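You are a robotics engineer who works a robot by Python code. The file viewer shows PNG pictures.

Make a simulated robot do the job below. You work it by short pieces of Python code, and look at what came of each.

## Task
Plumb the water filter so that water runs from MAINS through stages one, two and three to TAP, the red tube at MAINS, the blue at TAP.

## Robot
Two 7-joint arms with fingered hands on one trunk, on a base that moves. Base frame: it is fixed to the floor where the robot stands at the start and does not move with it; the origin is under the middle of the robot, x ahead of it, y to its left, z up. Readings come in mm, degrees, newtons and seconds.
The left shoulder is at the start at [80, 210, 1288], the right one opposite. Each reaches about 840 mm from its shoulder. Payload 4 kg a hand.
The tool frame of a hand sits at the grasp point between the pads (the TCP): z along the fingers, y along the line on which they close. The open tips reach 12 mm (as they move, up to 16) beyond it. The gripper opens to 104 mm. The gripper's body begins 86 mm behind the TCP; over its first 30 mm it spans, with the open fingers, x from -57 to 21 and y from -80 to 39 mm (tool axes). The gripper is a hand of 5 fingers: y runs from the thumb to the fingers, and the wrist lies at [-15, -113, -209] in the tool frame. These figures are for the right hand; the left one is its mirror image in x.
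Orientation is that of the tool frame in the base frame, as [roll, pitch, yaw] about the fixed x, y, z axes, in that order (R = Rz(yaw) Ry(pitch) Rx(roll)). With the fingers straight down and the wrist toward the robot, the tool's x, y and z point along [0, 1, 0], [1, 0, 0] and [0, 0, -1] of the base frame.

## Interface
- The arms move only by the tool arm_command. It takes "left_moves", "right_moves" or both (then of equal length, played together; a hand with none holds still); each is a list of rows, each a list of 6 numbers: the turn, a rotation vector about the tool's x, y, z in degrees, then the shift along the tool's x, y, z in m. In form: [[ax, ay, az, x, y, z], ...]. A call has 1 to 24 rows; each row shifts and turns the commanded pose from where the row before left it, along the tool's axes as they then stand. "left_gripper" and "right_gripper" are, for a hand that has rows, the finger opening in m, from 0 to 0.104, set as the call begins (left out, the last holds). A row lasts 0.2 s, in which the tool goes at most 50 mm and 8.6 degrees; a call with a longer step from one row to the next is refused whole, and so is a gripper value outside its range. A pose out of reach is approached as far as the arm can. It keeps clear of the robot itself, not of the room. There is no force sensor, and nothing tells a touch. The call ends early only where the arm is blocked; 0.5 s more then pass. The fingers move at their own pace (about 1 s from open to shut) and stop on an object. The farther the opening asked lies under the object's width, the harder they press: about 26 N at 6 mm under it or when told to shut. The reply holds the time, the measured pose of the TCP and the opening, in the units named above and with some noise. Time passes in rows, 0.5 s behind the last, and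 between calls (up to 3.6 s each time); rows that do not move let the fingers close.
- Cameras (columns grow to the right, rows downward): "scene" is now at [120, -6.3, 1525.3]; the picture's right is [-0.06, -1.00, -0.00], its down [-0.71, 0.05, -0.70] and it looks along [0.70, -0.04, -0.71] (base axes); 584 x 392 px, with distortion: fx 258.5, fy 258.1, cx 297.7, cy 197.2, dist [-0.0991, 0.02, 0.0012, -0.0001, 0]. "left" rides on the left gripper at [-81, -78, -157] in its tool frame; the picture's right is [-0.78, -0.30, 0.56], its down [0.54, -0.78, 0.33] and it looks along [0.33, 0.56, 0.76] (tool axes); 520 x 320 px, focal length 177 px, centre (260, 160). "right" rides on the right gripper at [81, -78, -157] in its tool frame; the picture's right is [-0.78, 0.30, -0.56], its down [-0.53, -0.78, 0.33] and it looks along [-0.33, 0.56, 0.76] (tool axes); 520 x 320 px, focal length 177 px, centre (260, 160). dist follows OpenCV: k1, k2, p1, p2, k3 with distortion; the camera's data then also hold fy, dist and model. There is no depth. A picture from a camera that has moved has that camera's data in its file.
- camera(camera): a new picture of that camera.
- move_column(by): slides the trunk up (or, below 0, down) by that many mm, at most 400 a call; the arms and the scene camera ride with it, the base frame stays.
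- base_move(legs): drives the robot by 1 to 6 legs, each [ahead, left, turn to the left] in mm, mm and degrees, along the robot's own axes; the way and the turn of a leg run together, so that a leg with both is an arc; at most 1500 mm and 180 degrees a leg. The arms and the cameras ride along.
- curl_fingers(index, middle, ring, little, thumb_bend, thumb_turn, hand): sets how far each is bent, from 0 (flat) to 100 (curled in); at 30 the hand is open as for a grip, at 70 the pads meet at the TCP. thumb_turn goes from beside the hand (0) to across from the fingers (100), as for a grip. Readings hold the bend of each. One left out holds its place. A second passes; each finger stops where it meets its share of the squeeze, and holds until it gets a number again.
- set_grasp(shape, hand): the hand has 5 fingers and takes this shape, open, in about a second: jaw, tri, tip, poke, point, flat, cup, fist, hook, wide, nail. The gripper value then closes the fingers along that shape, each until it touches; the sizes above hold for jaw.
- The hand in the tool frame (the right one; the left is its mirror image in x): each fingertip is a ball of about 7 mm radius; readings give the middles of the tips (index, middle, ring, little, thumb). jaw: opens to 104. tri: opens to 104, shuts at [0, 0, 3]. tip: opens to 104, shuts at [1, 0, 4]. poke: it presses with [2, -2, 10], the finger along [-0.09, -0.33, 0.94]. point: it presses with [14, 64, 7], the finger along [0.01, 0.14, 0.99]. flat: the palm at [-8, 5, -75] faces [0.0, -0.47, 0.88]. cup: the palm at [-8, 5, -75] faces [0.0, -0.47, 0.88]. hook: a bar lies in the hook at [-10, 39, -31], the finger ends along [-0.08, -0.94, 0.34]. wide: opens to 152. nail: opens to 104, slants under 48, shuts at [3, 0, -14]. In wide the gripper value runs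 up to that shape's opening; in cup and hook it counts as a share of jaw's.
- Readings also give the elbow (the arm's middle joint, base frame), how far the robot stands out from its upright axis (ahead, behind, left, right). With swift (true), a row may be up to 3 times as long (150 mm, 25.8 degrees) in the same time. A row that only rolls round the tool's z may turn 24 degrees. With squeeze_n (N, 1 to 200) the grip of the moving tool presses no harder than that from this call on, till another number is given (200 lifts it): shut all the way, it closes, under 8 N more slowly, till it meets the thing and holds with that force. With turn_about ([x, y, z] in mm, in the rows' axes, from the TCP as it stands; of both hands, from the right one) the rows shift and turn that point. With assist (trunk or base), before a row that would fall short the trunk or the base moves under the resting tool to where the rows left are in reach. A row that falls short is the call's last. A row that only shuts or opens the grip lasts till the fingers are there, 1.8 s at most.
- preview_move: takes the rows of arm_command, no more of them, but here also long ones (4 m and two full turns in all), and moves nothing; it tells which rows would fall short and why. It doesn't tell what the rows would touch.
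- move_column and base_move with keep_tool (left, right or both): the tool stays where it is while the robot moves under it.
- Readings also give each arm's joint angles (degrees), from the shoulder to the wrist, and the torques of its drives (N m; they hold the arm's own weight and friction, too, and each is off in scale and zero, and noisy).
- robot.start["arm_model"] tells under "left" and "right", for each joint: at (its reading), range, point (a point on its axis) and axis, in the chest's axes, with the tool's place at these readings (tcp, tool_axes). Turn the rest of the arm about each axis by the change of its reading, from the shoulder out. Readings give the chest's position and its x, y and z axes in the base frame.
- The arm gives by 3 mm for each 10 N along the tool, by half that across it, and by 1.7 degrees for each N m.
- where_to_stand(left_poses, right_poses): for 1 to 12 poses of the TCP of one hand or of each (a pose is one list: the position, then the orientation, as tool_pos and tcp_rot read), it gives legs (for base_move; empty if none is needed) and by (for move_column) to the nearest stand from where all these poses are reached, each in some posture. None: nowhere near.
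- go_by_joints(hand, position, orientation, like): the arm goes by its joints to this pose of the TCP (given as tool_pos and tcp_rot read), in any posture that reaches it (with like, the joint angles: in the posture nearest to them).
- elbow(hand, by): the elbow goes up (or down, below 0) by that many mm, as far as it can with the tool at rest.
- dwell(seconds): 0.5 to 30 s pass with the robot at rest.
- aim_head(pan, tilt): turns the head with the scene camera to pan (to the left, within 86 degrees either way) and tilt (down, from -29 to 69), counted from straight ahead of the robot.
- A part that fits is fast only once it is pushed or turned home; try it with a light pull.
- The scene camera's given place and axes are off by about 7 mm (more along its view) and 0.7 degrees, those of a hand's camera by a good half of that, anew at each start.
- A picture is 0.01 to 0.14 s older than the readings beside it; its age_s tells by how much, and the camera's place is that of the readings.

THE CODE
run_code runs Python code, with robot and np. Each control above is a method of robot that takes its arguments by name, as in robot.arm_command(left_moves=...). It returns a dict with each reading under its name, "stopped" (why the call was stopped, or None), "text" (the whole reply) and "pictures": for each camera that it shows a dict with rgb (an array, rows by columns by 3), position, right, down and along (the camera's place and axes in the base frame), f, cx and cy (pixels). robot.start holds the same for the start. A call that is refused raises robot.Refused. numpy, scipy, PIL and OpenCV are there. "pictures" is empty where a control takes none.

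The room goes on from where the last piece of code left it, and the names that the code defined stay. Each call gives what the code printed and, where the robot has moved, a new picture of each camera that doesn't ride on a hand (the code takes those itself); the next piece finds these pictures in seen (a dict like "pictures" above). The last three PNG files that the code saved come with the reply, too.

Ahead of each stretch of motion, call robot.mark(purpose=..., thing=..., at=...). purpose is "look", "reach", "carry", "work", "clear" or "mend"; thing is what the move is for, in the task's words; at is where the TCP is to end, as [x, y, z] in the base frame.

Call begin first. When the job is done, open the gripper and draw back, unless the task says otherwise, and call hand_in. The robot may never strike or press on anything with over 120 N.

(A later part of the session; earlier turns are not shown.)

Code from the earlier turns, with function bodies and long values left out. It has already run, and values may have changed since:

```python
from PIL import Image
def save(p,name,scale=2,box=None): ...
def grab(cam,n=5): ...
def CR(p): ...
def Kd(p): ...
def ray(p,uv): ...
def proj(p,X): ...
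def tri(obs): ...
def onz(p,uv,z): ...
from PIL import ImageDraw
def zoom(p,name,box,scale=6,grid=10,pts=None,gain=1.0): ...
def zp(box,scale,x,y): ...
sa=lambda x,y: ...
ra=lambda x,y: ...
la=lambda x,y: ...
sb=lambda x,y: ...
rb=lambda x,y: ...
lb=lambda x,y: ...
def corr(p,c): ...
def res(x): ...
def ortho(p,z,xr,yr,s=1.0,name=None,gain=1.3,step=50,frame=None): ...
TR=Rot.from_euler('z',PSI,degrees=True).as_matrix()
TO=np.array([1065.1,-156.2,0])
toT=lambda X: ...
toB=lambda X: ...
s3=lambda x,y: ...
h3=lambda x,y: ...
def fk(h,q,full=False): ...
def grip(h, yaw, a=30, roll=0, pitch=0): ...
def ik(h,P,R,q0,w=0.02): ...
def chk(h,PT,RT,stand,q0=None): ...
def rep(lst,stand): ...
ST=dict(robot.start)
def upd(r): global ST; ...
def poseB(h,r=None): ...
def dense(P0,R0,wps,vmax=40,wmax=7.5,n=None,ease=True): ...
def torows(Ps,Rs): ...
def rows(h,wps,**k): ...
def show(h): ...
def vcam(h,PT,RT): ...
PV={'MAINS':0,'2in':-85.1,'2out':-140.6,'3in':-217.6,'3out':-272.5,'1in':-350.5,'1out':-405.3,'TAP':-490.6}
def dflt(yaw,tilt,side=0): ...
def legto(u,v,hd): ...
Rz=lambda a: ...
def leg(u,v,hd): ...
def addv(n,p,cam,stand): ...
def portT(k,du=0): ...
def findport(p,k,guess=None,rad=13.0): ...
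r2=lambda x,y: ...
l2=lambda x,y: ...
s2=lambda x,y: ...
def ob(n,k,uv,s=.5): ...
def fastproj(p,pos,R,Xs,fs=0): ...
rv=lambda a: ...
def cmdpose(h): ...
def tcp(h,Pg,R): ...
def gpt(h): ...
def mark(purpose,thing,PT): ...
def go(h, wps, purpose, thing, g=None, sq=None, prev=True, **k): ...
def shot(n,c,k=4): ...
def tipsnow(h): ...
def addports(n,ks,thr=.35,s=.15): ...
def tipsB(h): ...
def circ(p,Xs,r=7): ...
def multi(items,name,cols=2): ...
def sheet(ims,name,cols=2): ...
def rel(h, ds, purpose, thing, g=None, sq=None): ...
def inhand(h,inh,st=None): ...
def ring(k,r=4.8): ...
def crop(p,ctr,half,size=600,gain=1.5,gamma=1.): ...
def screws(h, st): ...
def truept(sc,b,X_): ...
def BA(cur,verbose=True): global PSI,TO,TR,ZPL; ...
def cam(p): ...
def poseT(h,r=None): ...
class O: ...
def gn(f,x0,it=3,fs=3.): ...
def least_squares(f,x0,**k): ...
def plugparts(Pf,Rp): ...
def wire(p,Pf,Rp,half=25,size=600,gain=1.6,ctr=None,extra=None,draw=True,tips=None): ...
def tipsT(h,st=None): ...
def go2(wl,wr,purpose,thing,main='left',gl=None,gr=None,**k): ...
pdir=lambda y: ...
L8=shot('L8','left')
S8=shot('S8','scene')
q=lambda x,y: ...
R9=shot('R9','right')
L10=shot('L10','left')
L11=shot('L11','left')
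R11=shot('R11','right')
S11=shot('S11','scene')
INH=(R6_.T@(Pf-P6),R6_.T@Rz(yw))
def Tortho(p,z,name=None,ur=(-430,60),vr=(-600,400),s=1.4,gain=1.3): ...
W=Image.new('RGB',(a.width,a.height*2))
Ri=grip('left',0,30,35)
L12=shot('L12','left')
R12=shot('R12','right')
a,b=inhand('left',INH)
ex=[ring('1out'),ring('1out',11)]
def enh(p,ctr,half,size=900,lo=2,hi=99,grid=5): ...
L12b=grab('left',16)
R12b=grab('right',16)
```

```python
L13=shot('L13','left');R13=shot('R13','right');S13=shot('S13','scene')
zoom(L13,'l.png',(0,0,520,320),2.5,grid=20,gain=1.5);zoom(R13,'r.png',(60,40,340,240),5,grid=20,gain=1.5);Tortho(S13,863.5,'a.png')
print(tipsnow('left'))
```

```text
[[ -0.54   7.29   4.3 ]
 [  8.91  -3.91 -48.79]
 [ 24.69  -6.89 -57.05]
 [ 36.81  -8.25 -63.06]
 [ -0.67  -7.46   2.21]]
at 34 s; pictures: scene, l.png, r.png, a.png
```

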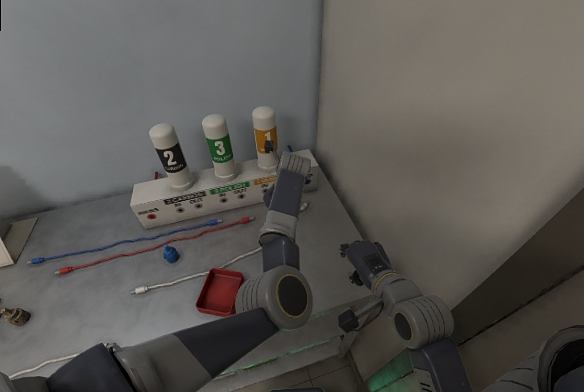

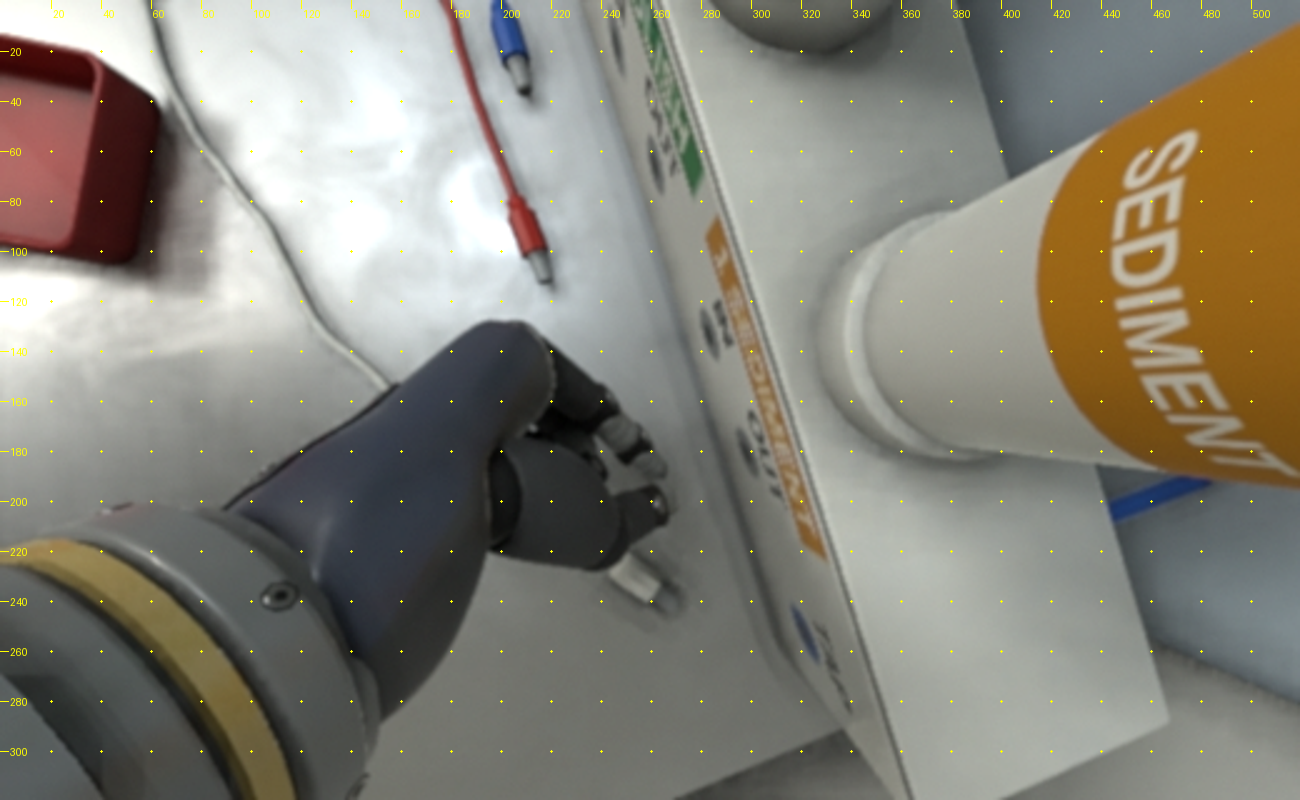

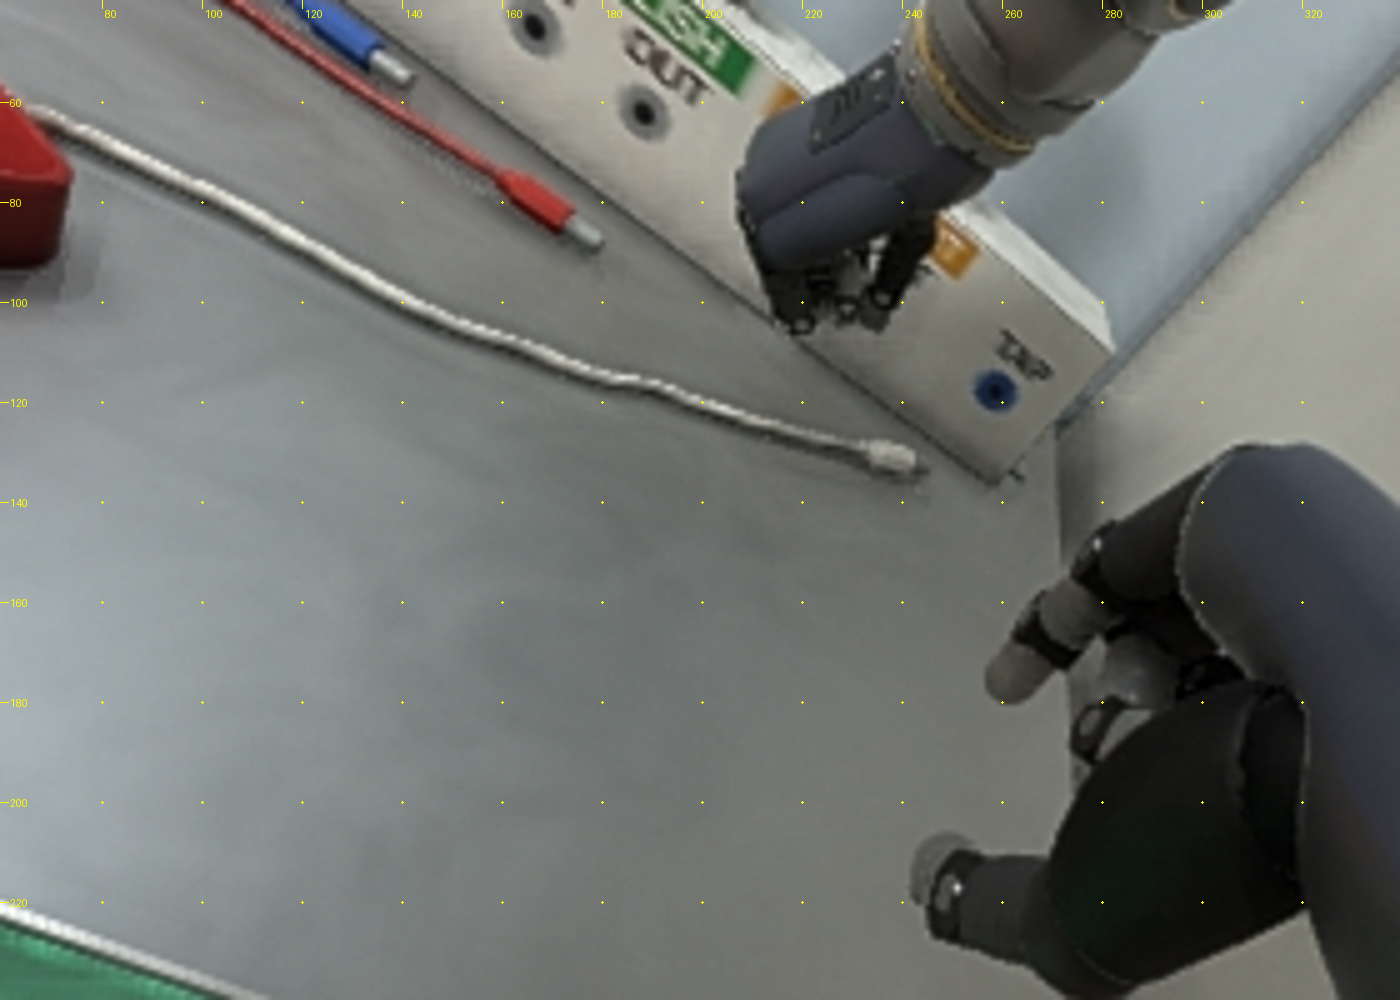

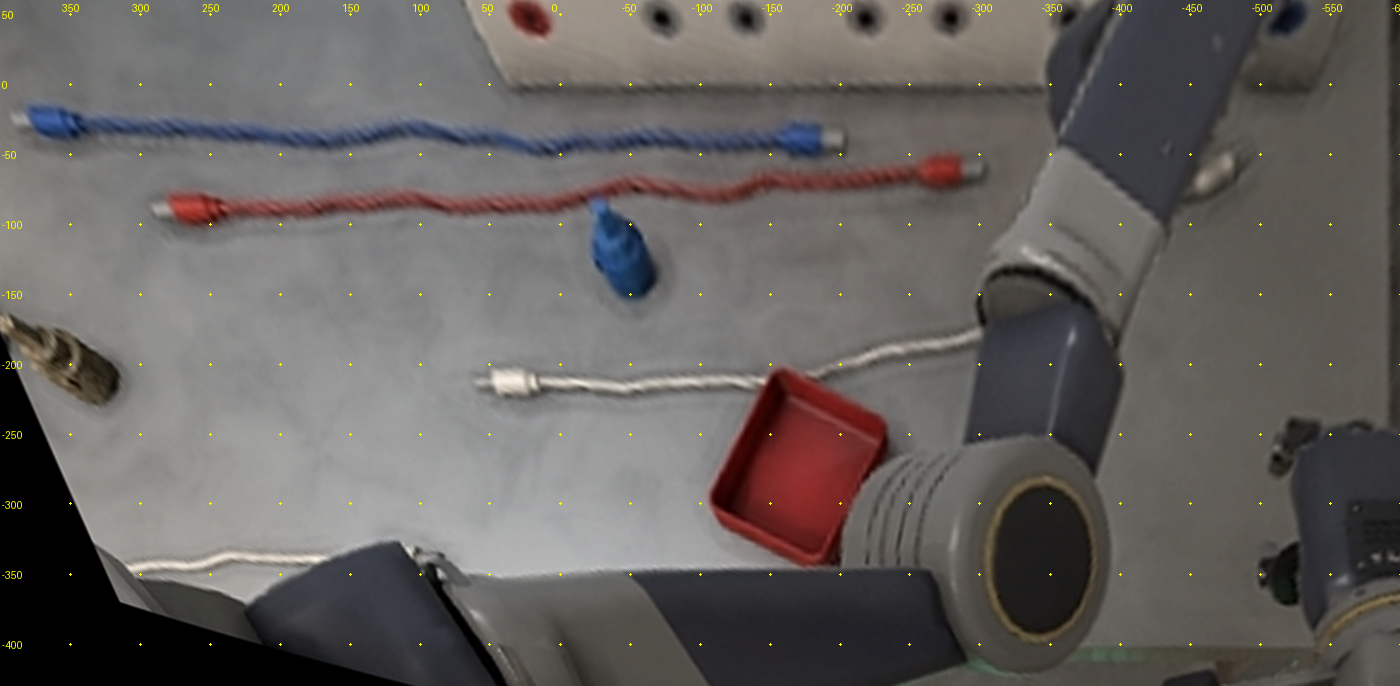

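```python
Xc,e=tri([(cam(L13),h_:=zp((0,0),2.5,637,577)),(cam(R13),zp((60,40),5,893,457)),]);print(toT(Xc),e)
f=toT(onz(cam(L13),zp((0,0),2.5,655,591),ZPL));b=toT(onz(cam(L13),zp((0,0),2.5,620,563),ZPL));yw=np.degrees(np.arctan2(*(f-b)[1::-1]));print(f,b,yw)
sheet([wire(L13,f,Rz(yw),gain=2.2,half=24),wire(R13,f,Rz(yw),half=14,gain=2),wire(S13,f,Rz(yw),half=14,gain=2)],'a.png',3)
mark('mend','white tube',gpt('left'))
r=upd(robot.set_grasp(shape='nail',hand='left'));print(ST['left_fingertips'],ST['left_opening'],ST['left_bend'])
Pf=f;Pg=Pf-13*pdir(yw);Rg=grip('left',yw,25,0)
go('left',[(Pg+[-4,6,42],grip('left',yw+12,26,8)),(Pg+[0,0,22],Rg,12)],'mend','white tube',g=26,vmax=30,wmax=6)
print(ST['left_fingertips'],ST['left_bend'])
L14=shot('L14','left');R14=shot('R14','right')
sheet([crop(L14,(258,195),45,900,gain=2.3),crop(R14,proj(cam(R14),toB(gpt('left'))),22,900,gain=2.3)],'r.png')
```

```text
[ -67.22 -465.55  869.02] [array([-0.1, -0.4]), array([0.2, 0.1])]
[ -60.46 -476.95  867.87] [ -73.57 -456.31  867.87] -57.57407286584722
[[0.4, 52.1, 4.2], [9.2, -3.6, -47.0], [25.4, -7.4, -55.0], [36.2, -7.5, -62.0], [0.6, -57.3, 1.8]] 96.0 [34.0, 93.0, 95.0, 96.0, 32.0, 100.0]
14 rows; pinch [ -67.14 -467.74  890.02] err [ 0.28 -1.76  0.14] rot err [-0.04 -0.18  0.11] open 26.2 q [-47.2, 55.1, 41.4, 41.4, -64.3, -56.0, 86.7] elb [-474. -272. 1069.]
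[[-3.0, 20.2, -12.8], [9.2, -3.6, -47.0], [25.0, -6.2, -55.6], [36.8, -7.8, -62.4], [-1.8, -21.0, -15.3]] [71.0, 93.0, 95.0, 96.0, 50.0, 100.0]
at 39 s; pictures: scene, a.png, r.png
```

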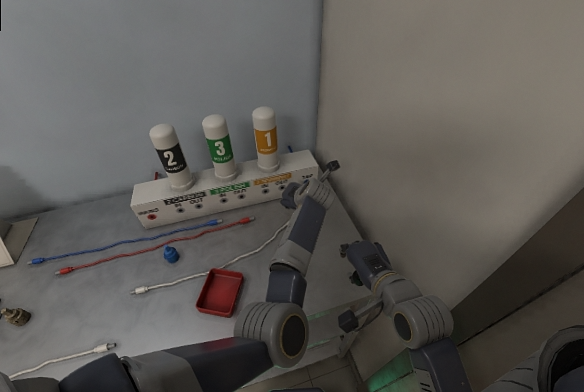

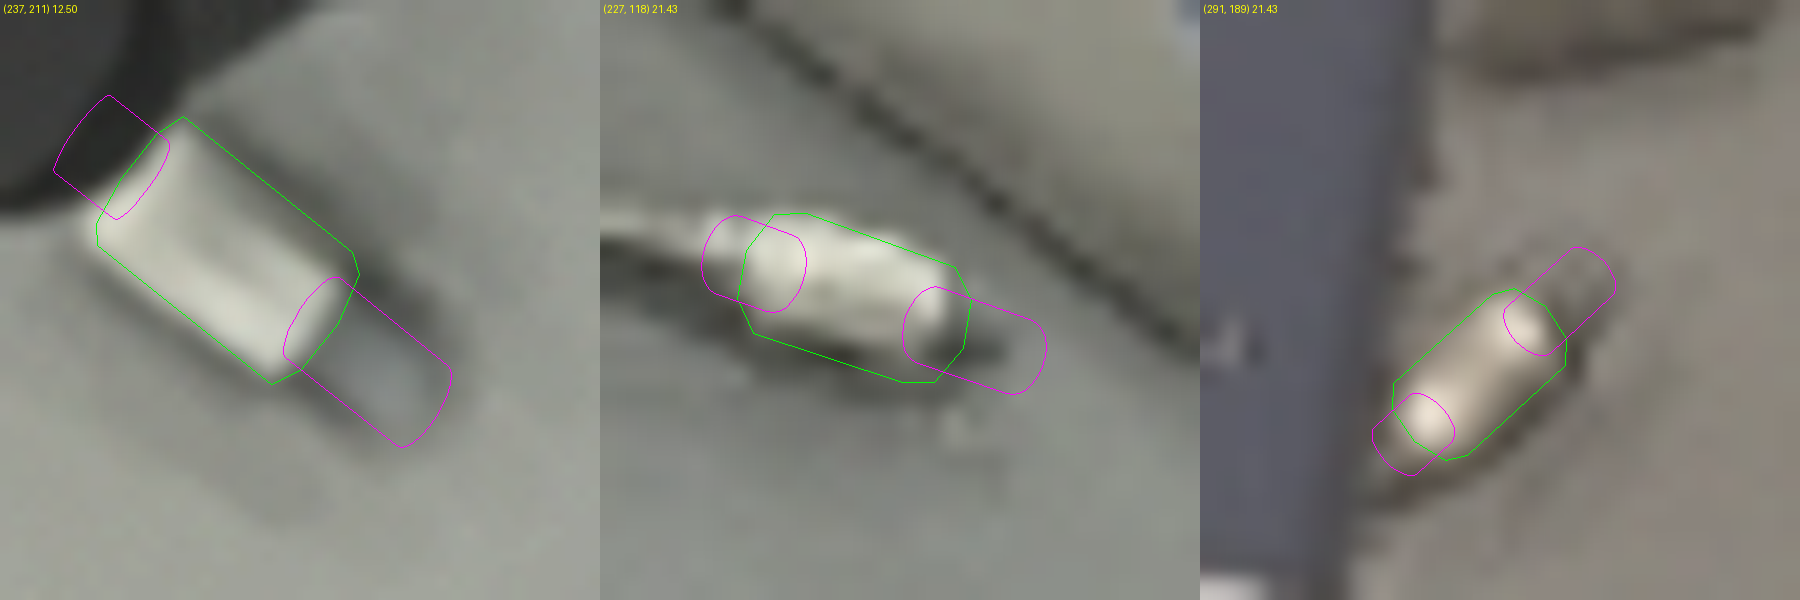

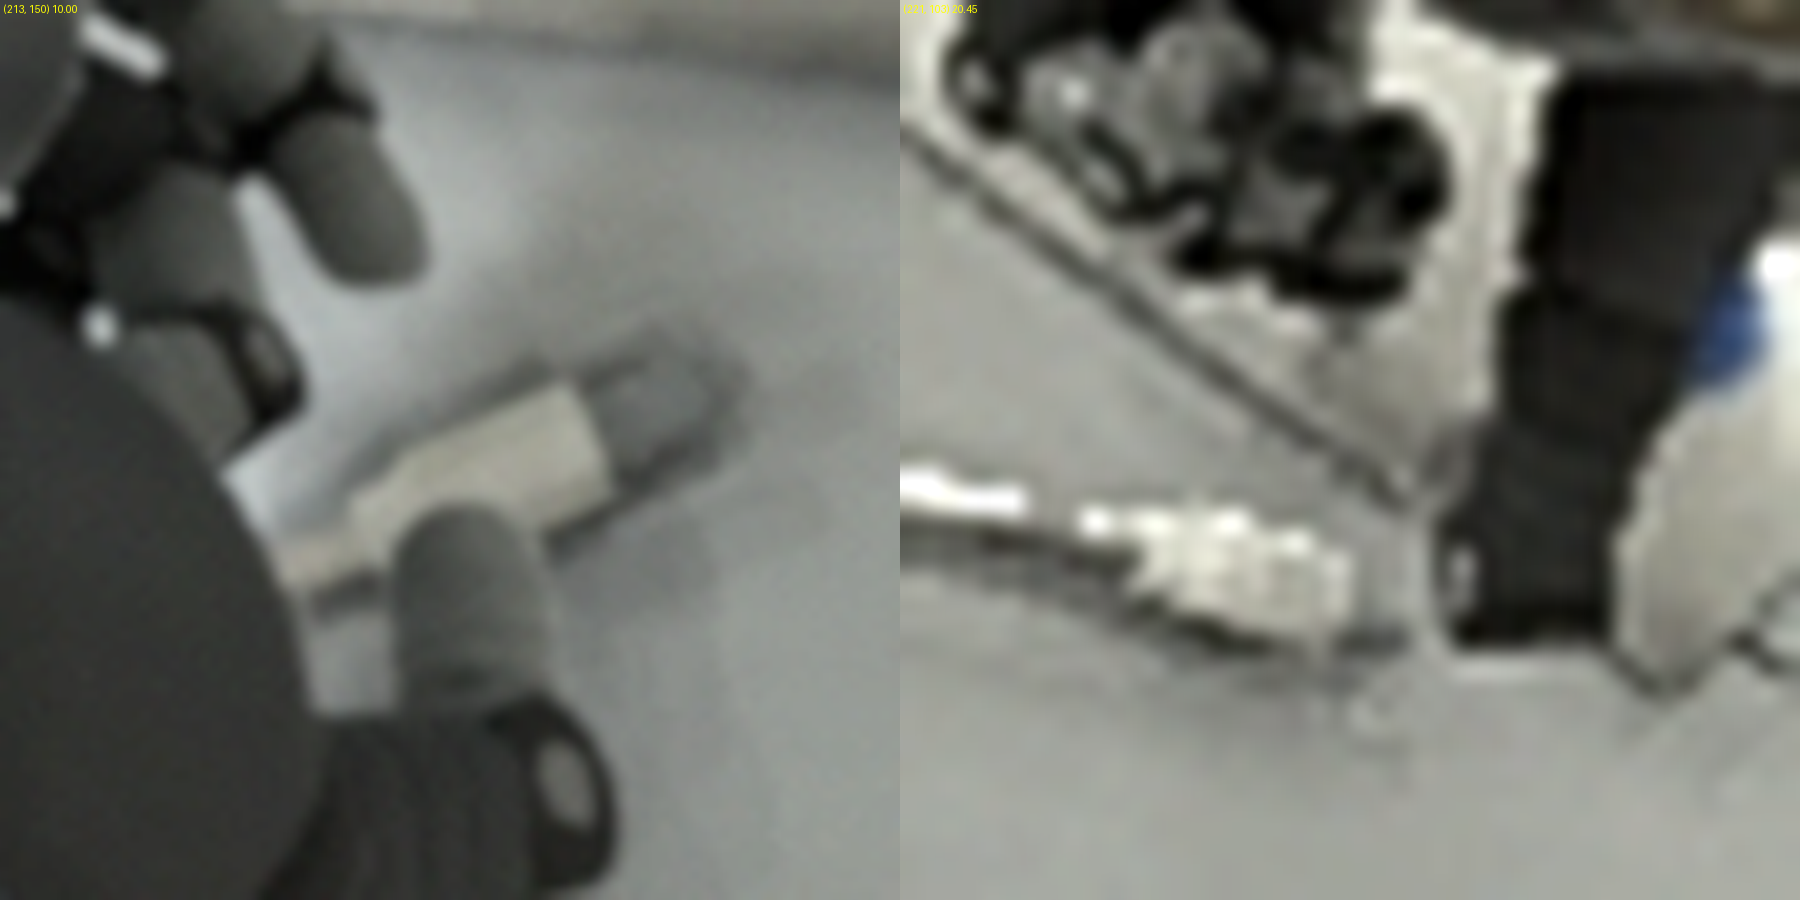

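```python
mark('mend','white tube',gpt('left'))
r=upd(robot.set_grasp(shape='tip',hand='left'))
c=cam(L14);q=lambda x,y:zp((213,150),10,x,y)
f=toT(onz(c,q(592,436),ZPL));b=toT(onz(c,q(362,535),ZPL));yw=np.degrees(np.arctan2(*(f-b)[1::-1]));print(f,b,yw,np.linalg.norm(f-b))
Pf=f;Pg=Pf-13.5*pdir(yw);Rg=grip('left',yw,30,1.5)
go('left',[(Pg+[0,0,18],Rg,4),(Pg+[0,0,4],Rg,8)],'mend','white tube',g=32,wmax=1.5)
print(ST['left_fingertips'],ST['left_bend'],cmdpose('left'))
L15=shot('L15','left');R15=shot('R15','right')
sheet([wire(L15,Pf,Rz(yw),gain=2.5,half=32,tips='left'),wire(R15,Pf,Rz(yw),half=20,gain=2,tips='left'),wire(L15,Pf,Rz(yw),gain=2.5,half=32,draw=False),wire(R15,Pf,Rz(yw),half=20,gain=2,draw=False)],'a.png')
sheet([crop(L8,(58,160),22,gain=2),crop(L8,(110,173),22,gain=2),crop(L13,(205,20),20,gain=1.5),crop(L15,(50,150),50,gain=2)],'l.png')
```

```text
[ -60.73 -474.61  867.87] [ -78.29 -449.86  867.87] -54.63549421470269 30.346881477884924
7 rows; pinch [ -68.2  -461.86  871.76] err [ 0.35  1.74 -0.12] rot err [-0.06  0.2  -0.17] open 29.2 q [-48.0, 51.3, 42.3, 43.6, -62.8, -52.0, 92.1] elb [-484. -262. 1054.]
[[-0.8, 21.9, 3.6], [8.2, -3.9, -47.9], [25.0, -6.2, -55.6], [36.8, -7.8, -62.4], [0.0, -22.4, 3.2]] [58.0, 93.0, 95.0, 96.0, 59.0, 100.0] [-0.89 -0.6  -0.53]
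at 42 s; pictures: scene, a.png, l.png
```

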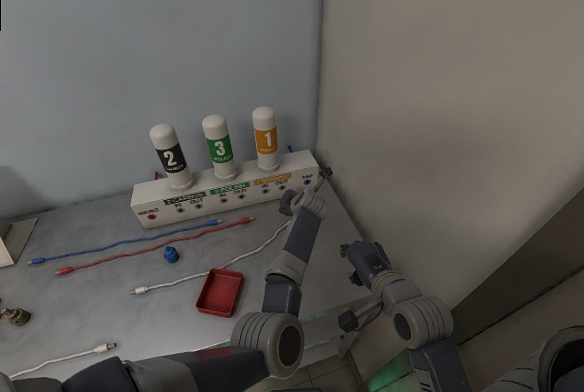

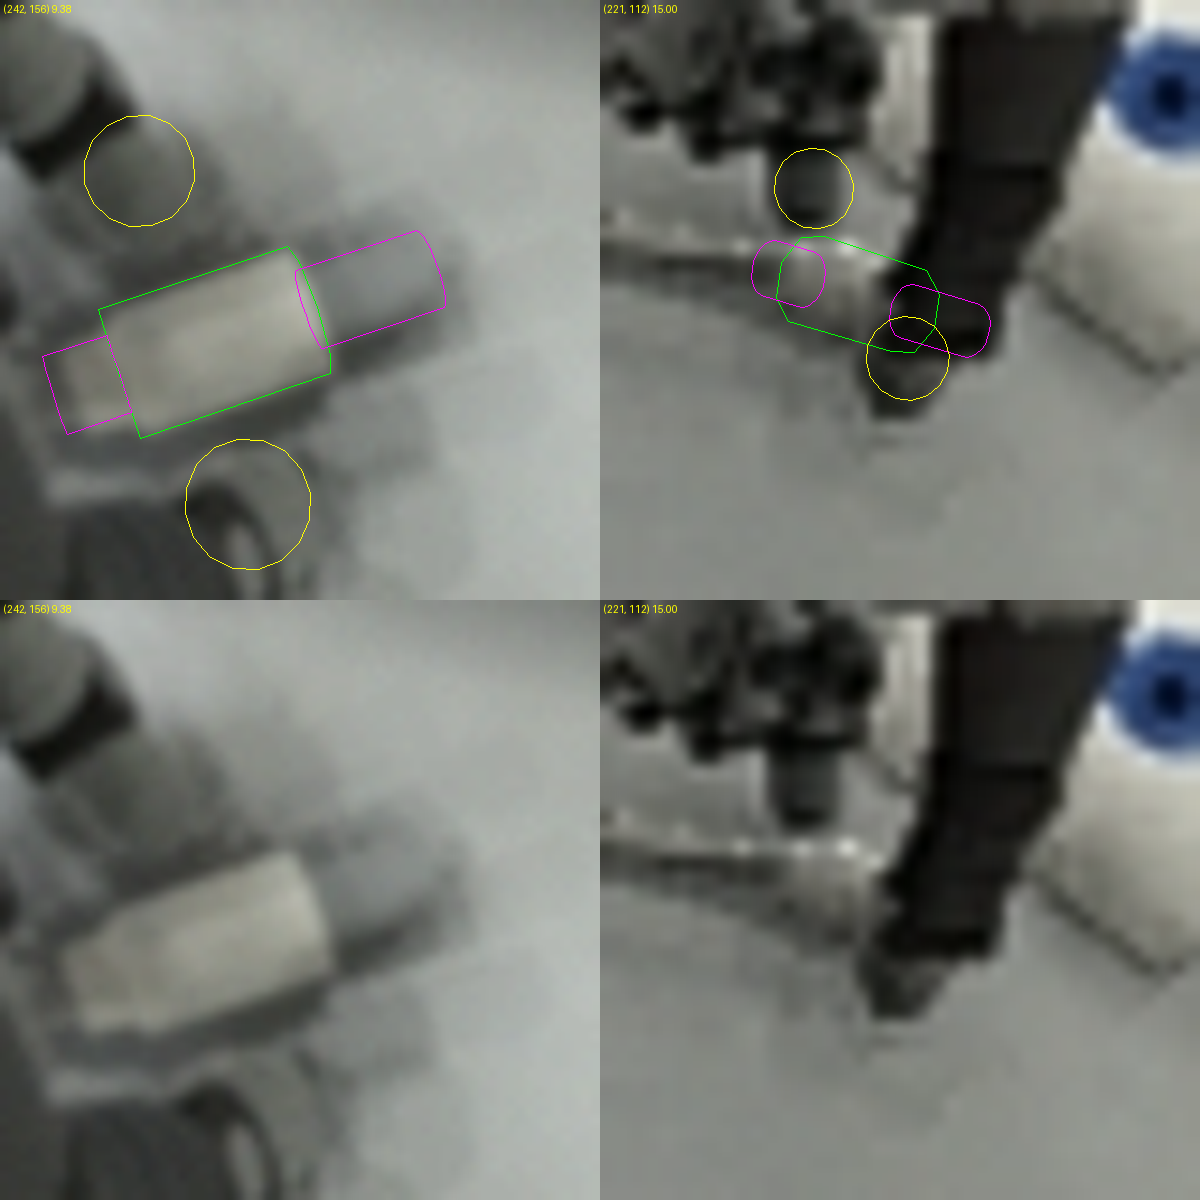

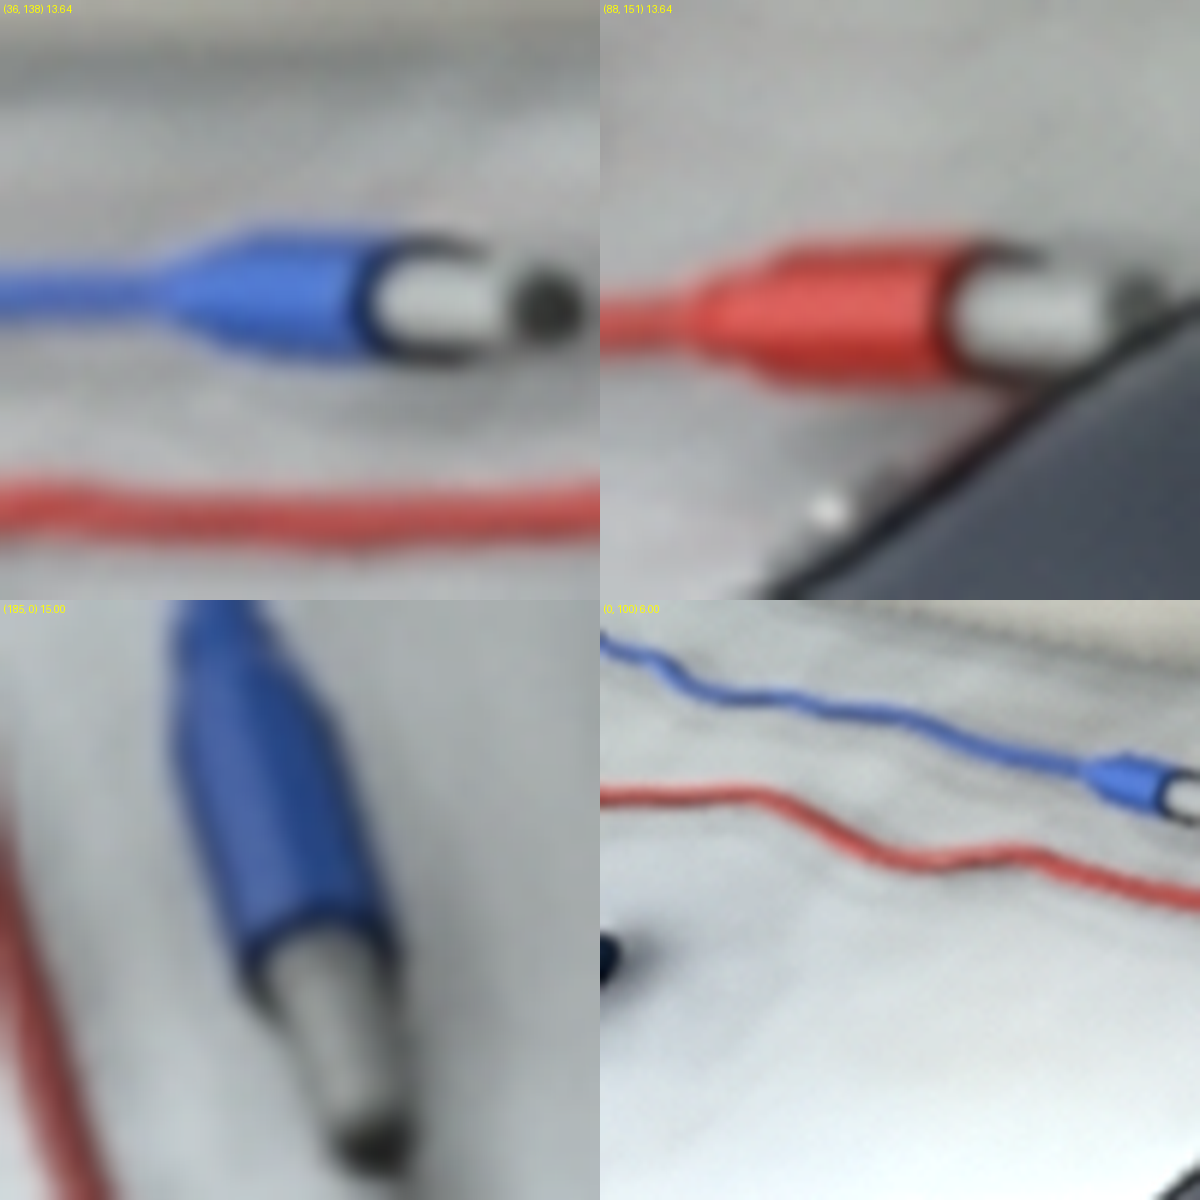

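```python
rel('left',[(1,0,-4.4)],'mend','white tube')
print(ST['left_fingertips'],tipsT('left')[[0,4]],cmdpose('left'))
log=[]
def snap(tag):
    p=robot.camera(camera='left')['pictures']['left'];p['cam']='left';p['st']=dict(ST);q=robot.camera(camera='right')['pictures']['right'];q['cam']='right';q['st']=dict(ST)
    log.append((tag,p,q));ft=ST['left_fingertips'];print(tag,ST['t'],ST['left_opening'],ft[0],ft[4],ST['left_bend'])
snap('open')
rel('left',[(0,0,0)],'mend','white tube',g=0,sq=10);snap('shut')
rel('left',[(0,0,7),(0,0,8)],'carry','white tube to 1 OUT');snap('lift')
for i in range(3): upd(robot.dwell(seconds=1.5));snap('dwell')
sheet([crop(p,(266,191),28,gain=2.5) for _,p,_ in log],'a.png',3)
sheet([crop(q,(238,128),16,gain=2.5) for _,_,q in log],'r.png',3)
```

```text
pinch [ -67.18 -463.57  868.76] moved [ 1.01 -1.7  -3.  ] turn [-0.11 -0.19  0.05] open 28.0 stopped None tq [0.14, 16.26, -1.76, 6.72, -0.55, 0.23, 0.05]
[[-0.8, 21.9, 3.6], [8.6, -3.9, -47.1], [25.0, -6.2, -55.6], [36.8, -7.8, -62.4], [0.4, -24.5, 4.5]] [[ -48.87 -451.54  868.46]
 [ -87.12 -477.85  868.38]] [-0.85  0.66 -1.79]
open 42.3 28.0 [-0.8, 21.9, 3.6] [0.4, -24.5, 4.5] [57.0, 93.0, 95.0, 96.0, 59.0, 100.0]
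pinch [ -66.97 -463.51  868.66] moved [ 0.21  0.06 -0.1 ] turn [-0. -0.  0.] open 9.4 stopped None tq [0.02, 15.98, -1.73, 5.93, -0.39, 0.1, -0.09]
shut 43.8 9.4 [-1.4, 13.4, 4.7] [0.2, -12.0, 3.5] [64.0, 96.0, 98.0, 99.0, 67.0, 100.0]
pinch [ -68.8  -462.3   882.56] moved [-1.82  1.21 13.91] turn [-0.08  0.27  0.04] open 9.3 stopped None tq [0.9, 19.21, -2.87, 7.58, -0.86, 0.52, 0.15]
lift 44.7 9.3 [-1.4, 13.4, 4.7] [-0.1, -12.6, 2.9] [64.0, 100.0, 100.0, 100.0, 67.0, 100.0]
dwell 46.4 9.4 [-0.7, 14.1, 3.8] [-0.1, -12.6, 2.9] [64.0, 99.0, 100.0, 100.0, 67.0, 100.0]
dwell 47.9 9.4 [-0.7, 14.1, 3.8] [-0.1, -12.6, 2.9] [64.0, 99.0, 100.0, 100.0, 67.0, 100.0]
dwell 49.4 9.4 [-0.7, 14.1, 3.8] [-0.1, -12.6, 2.9] [64.0, 99.0, 100.0, 100.0, 67.0, 100.0]
at 49 s; pictures: scene, a.png, r.png
```

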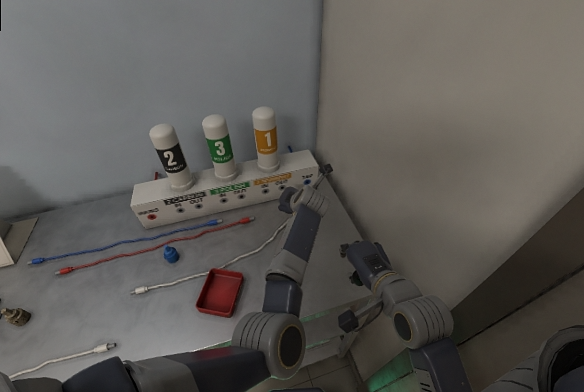

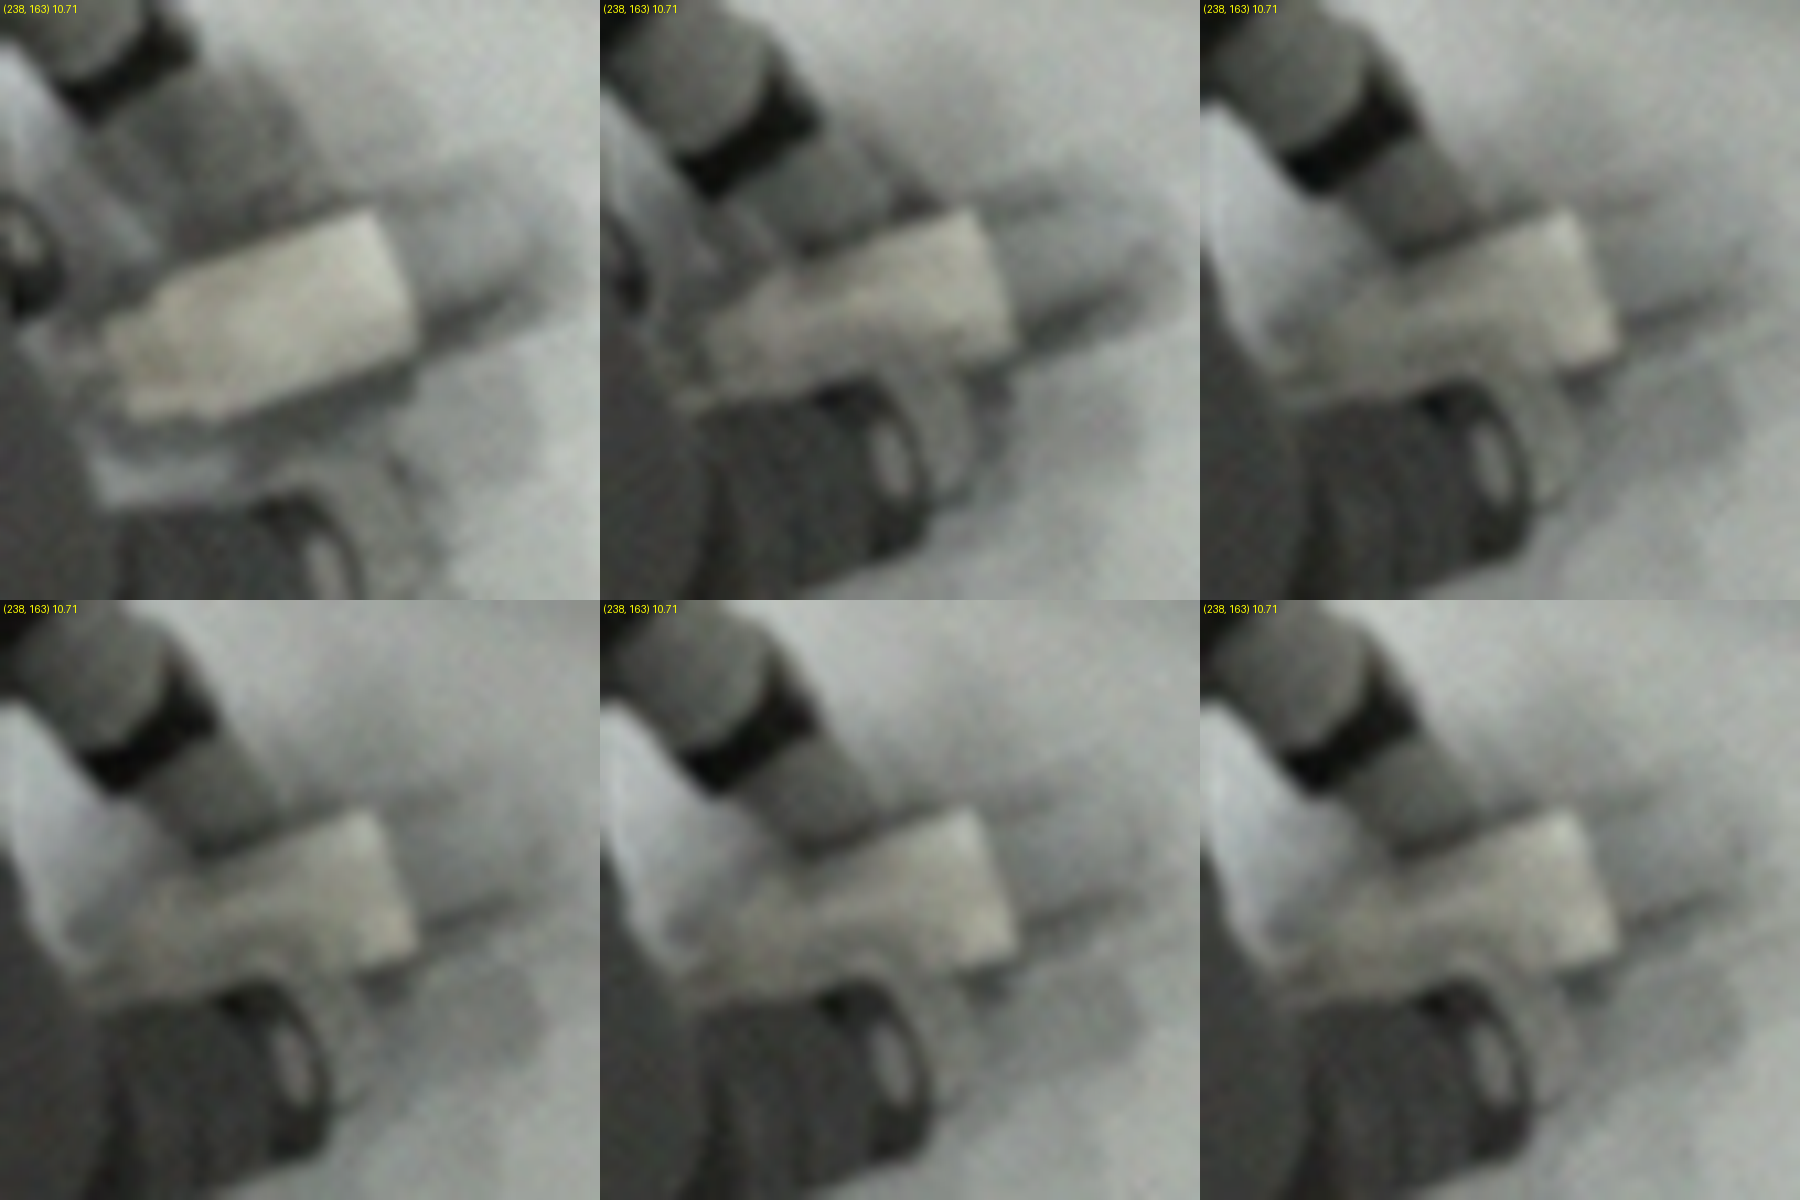

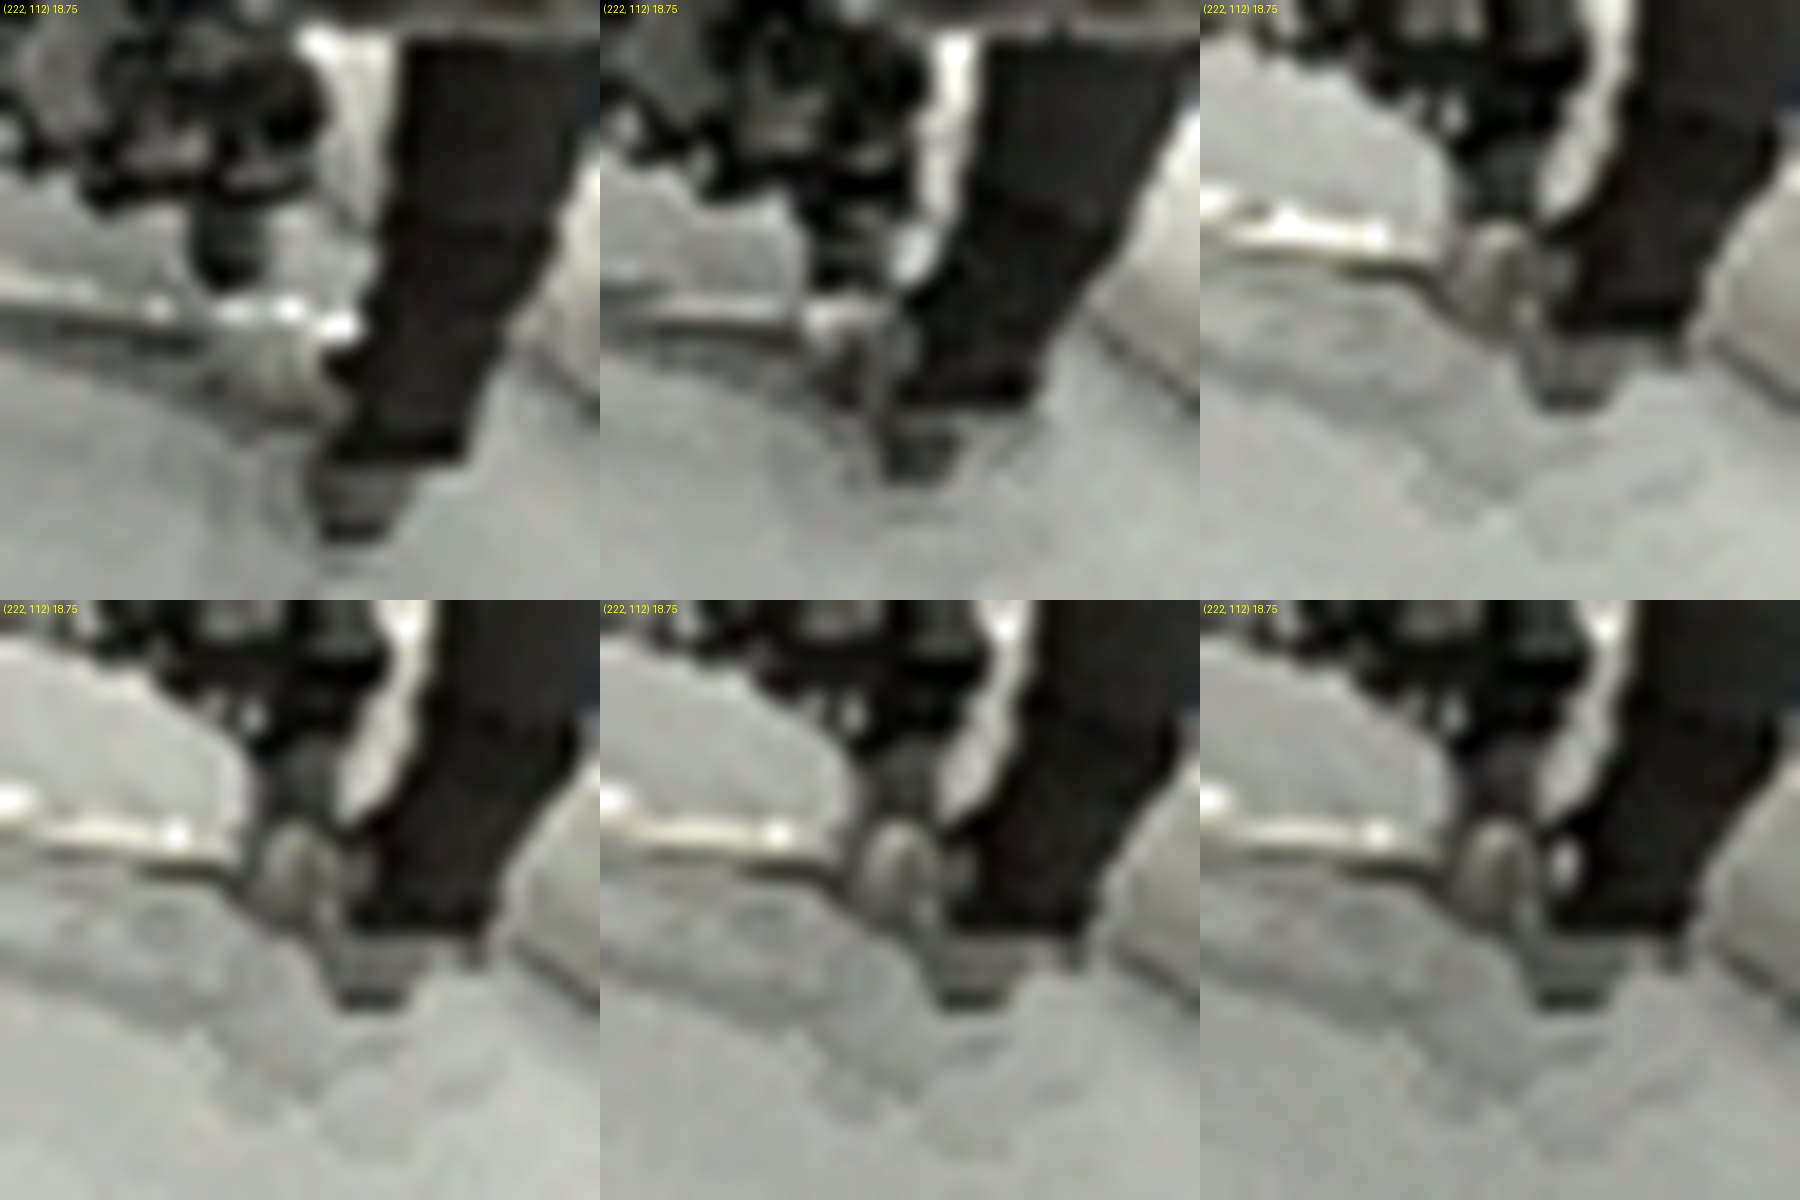

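```python
L16=shot('L16','left');log=[];snap('start')
go('left',[((-64,-432,900),grip('left',-22,30,12))],'carry','white tube to 1 OUT',vmax=20,wmax=6);snap('half')
go('left',[((-46,PV['1out'],910),grip('left',0,30,31))],'carry','white tube to 1 OUT',vmax=20,wmax=6);snap('there')
L17=shot('L17','left');R17=shot('R17','right')
upd(robot.dwell(seconds=1));snap('dwell')
sheet([crop(p,(270,191),32,gain=2.3) for _,p,_ in log],'a.png',2)
sheet([crop(q,proj(cam(q),toB(poseT('left',q['st'])[0])),16,gain=2.3) for _,_,q in log],'r.png',2)
```

```text
start 49.4 9.4 [-0.7, 14.1, 3.8] [-0.1, -12.6, 2.9] [64.0, 99.0, 100.0, 100.0, 67.0, 100.0]
7 rows; pinch [ -61.79 -430.54  899.08] err [ 2.19  1.44 -0.93] rot err [ 0.37 -0.35  0.07] open 9.4 q [-45.0, 61.8, 44.4, 33.8, -72.6, -71.7, 123.7] elb [-460. -287. 1093.]
half 51.2 9.4 [-0.7, 14.1, 3.8] [-0.1, -12.6, 2.9] [64.0, 99.0, 100.0, 100.0, 67.0, 100.0]
6 rows; pinch [ -48.53 -415.39  911.13] err [-2.53 -1.85  1.12] rot err [-0.28  0.08  0.04] open 9.2 q [-42.0, 64.8, 51.4, 36.7, -64.9, -73.5, 138.5] elb [-443. -288. 1109.]
there 53.0 9.2 [-1.1, 12.2, 4.3] [-1.3, -10.2, 2.6] [65.0, 99.0, 100.0, 100.0, 67.0, 100.0]
dwell 54.9 0.0 [-1.0, 8.5, 5.1] [0.0, -7.1, 2.8] [67.0, 93.0, 96.0, 97.0, 70.0, 100.0]
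at 55 s; pictures: scene, a.png, r.png
```

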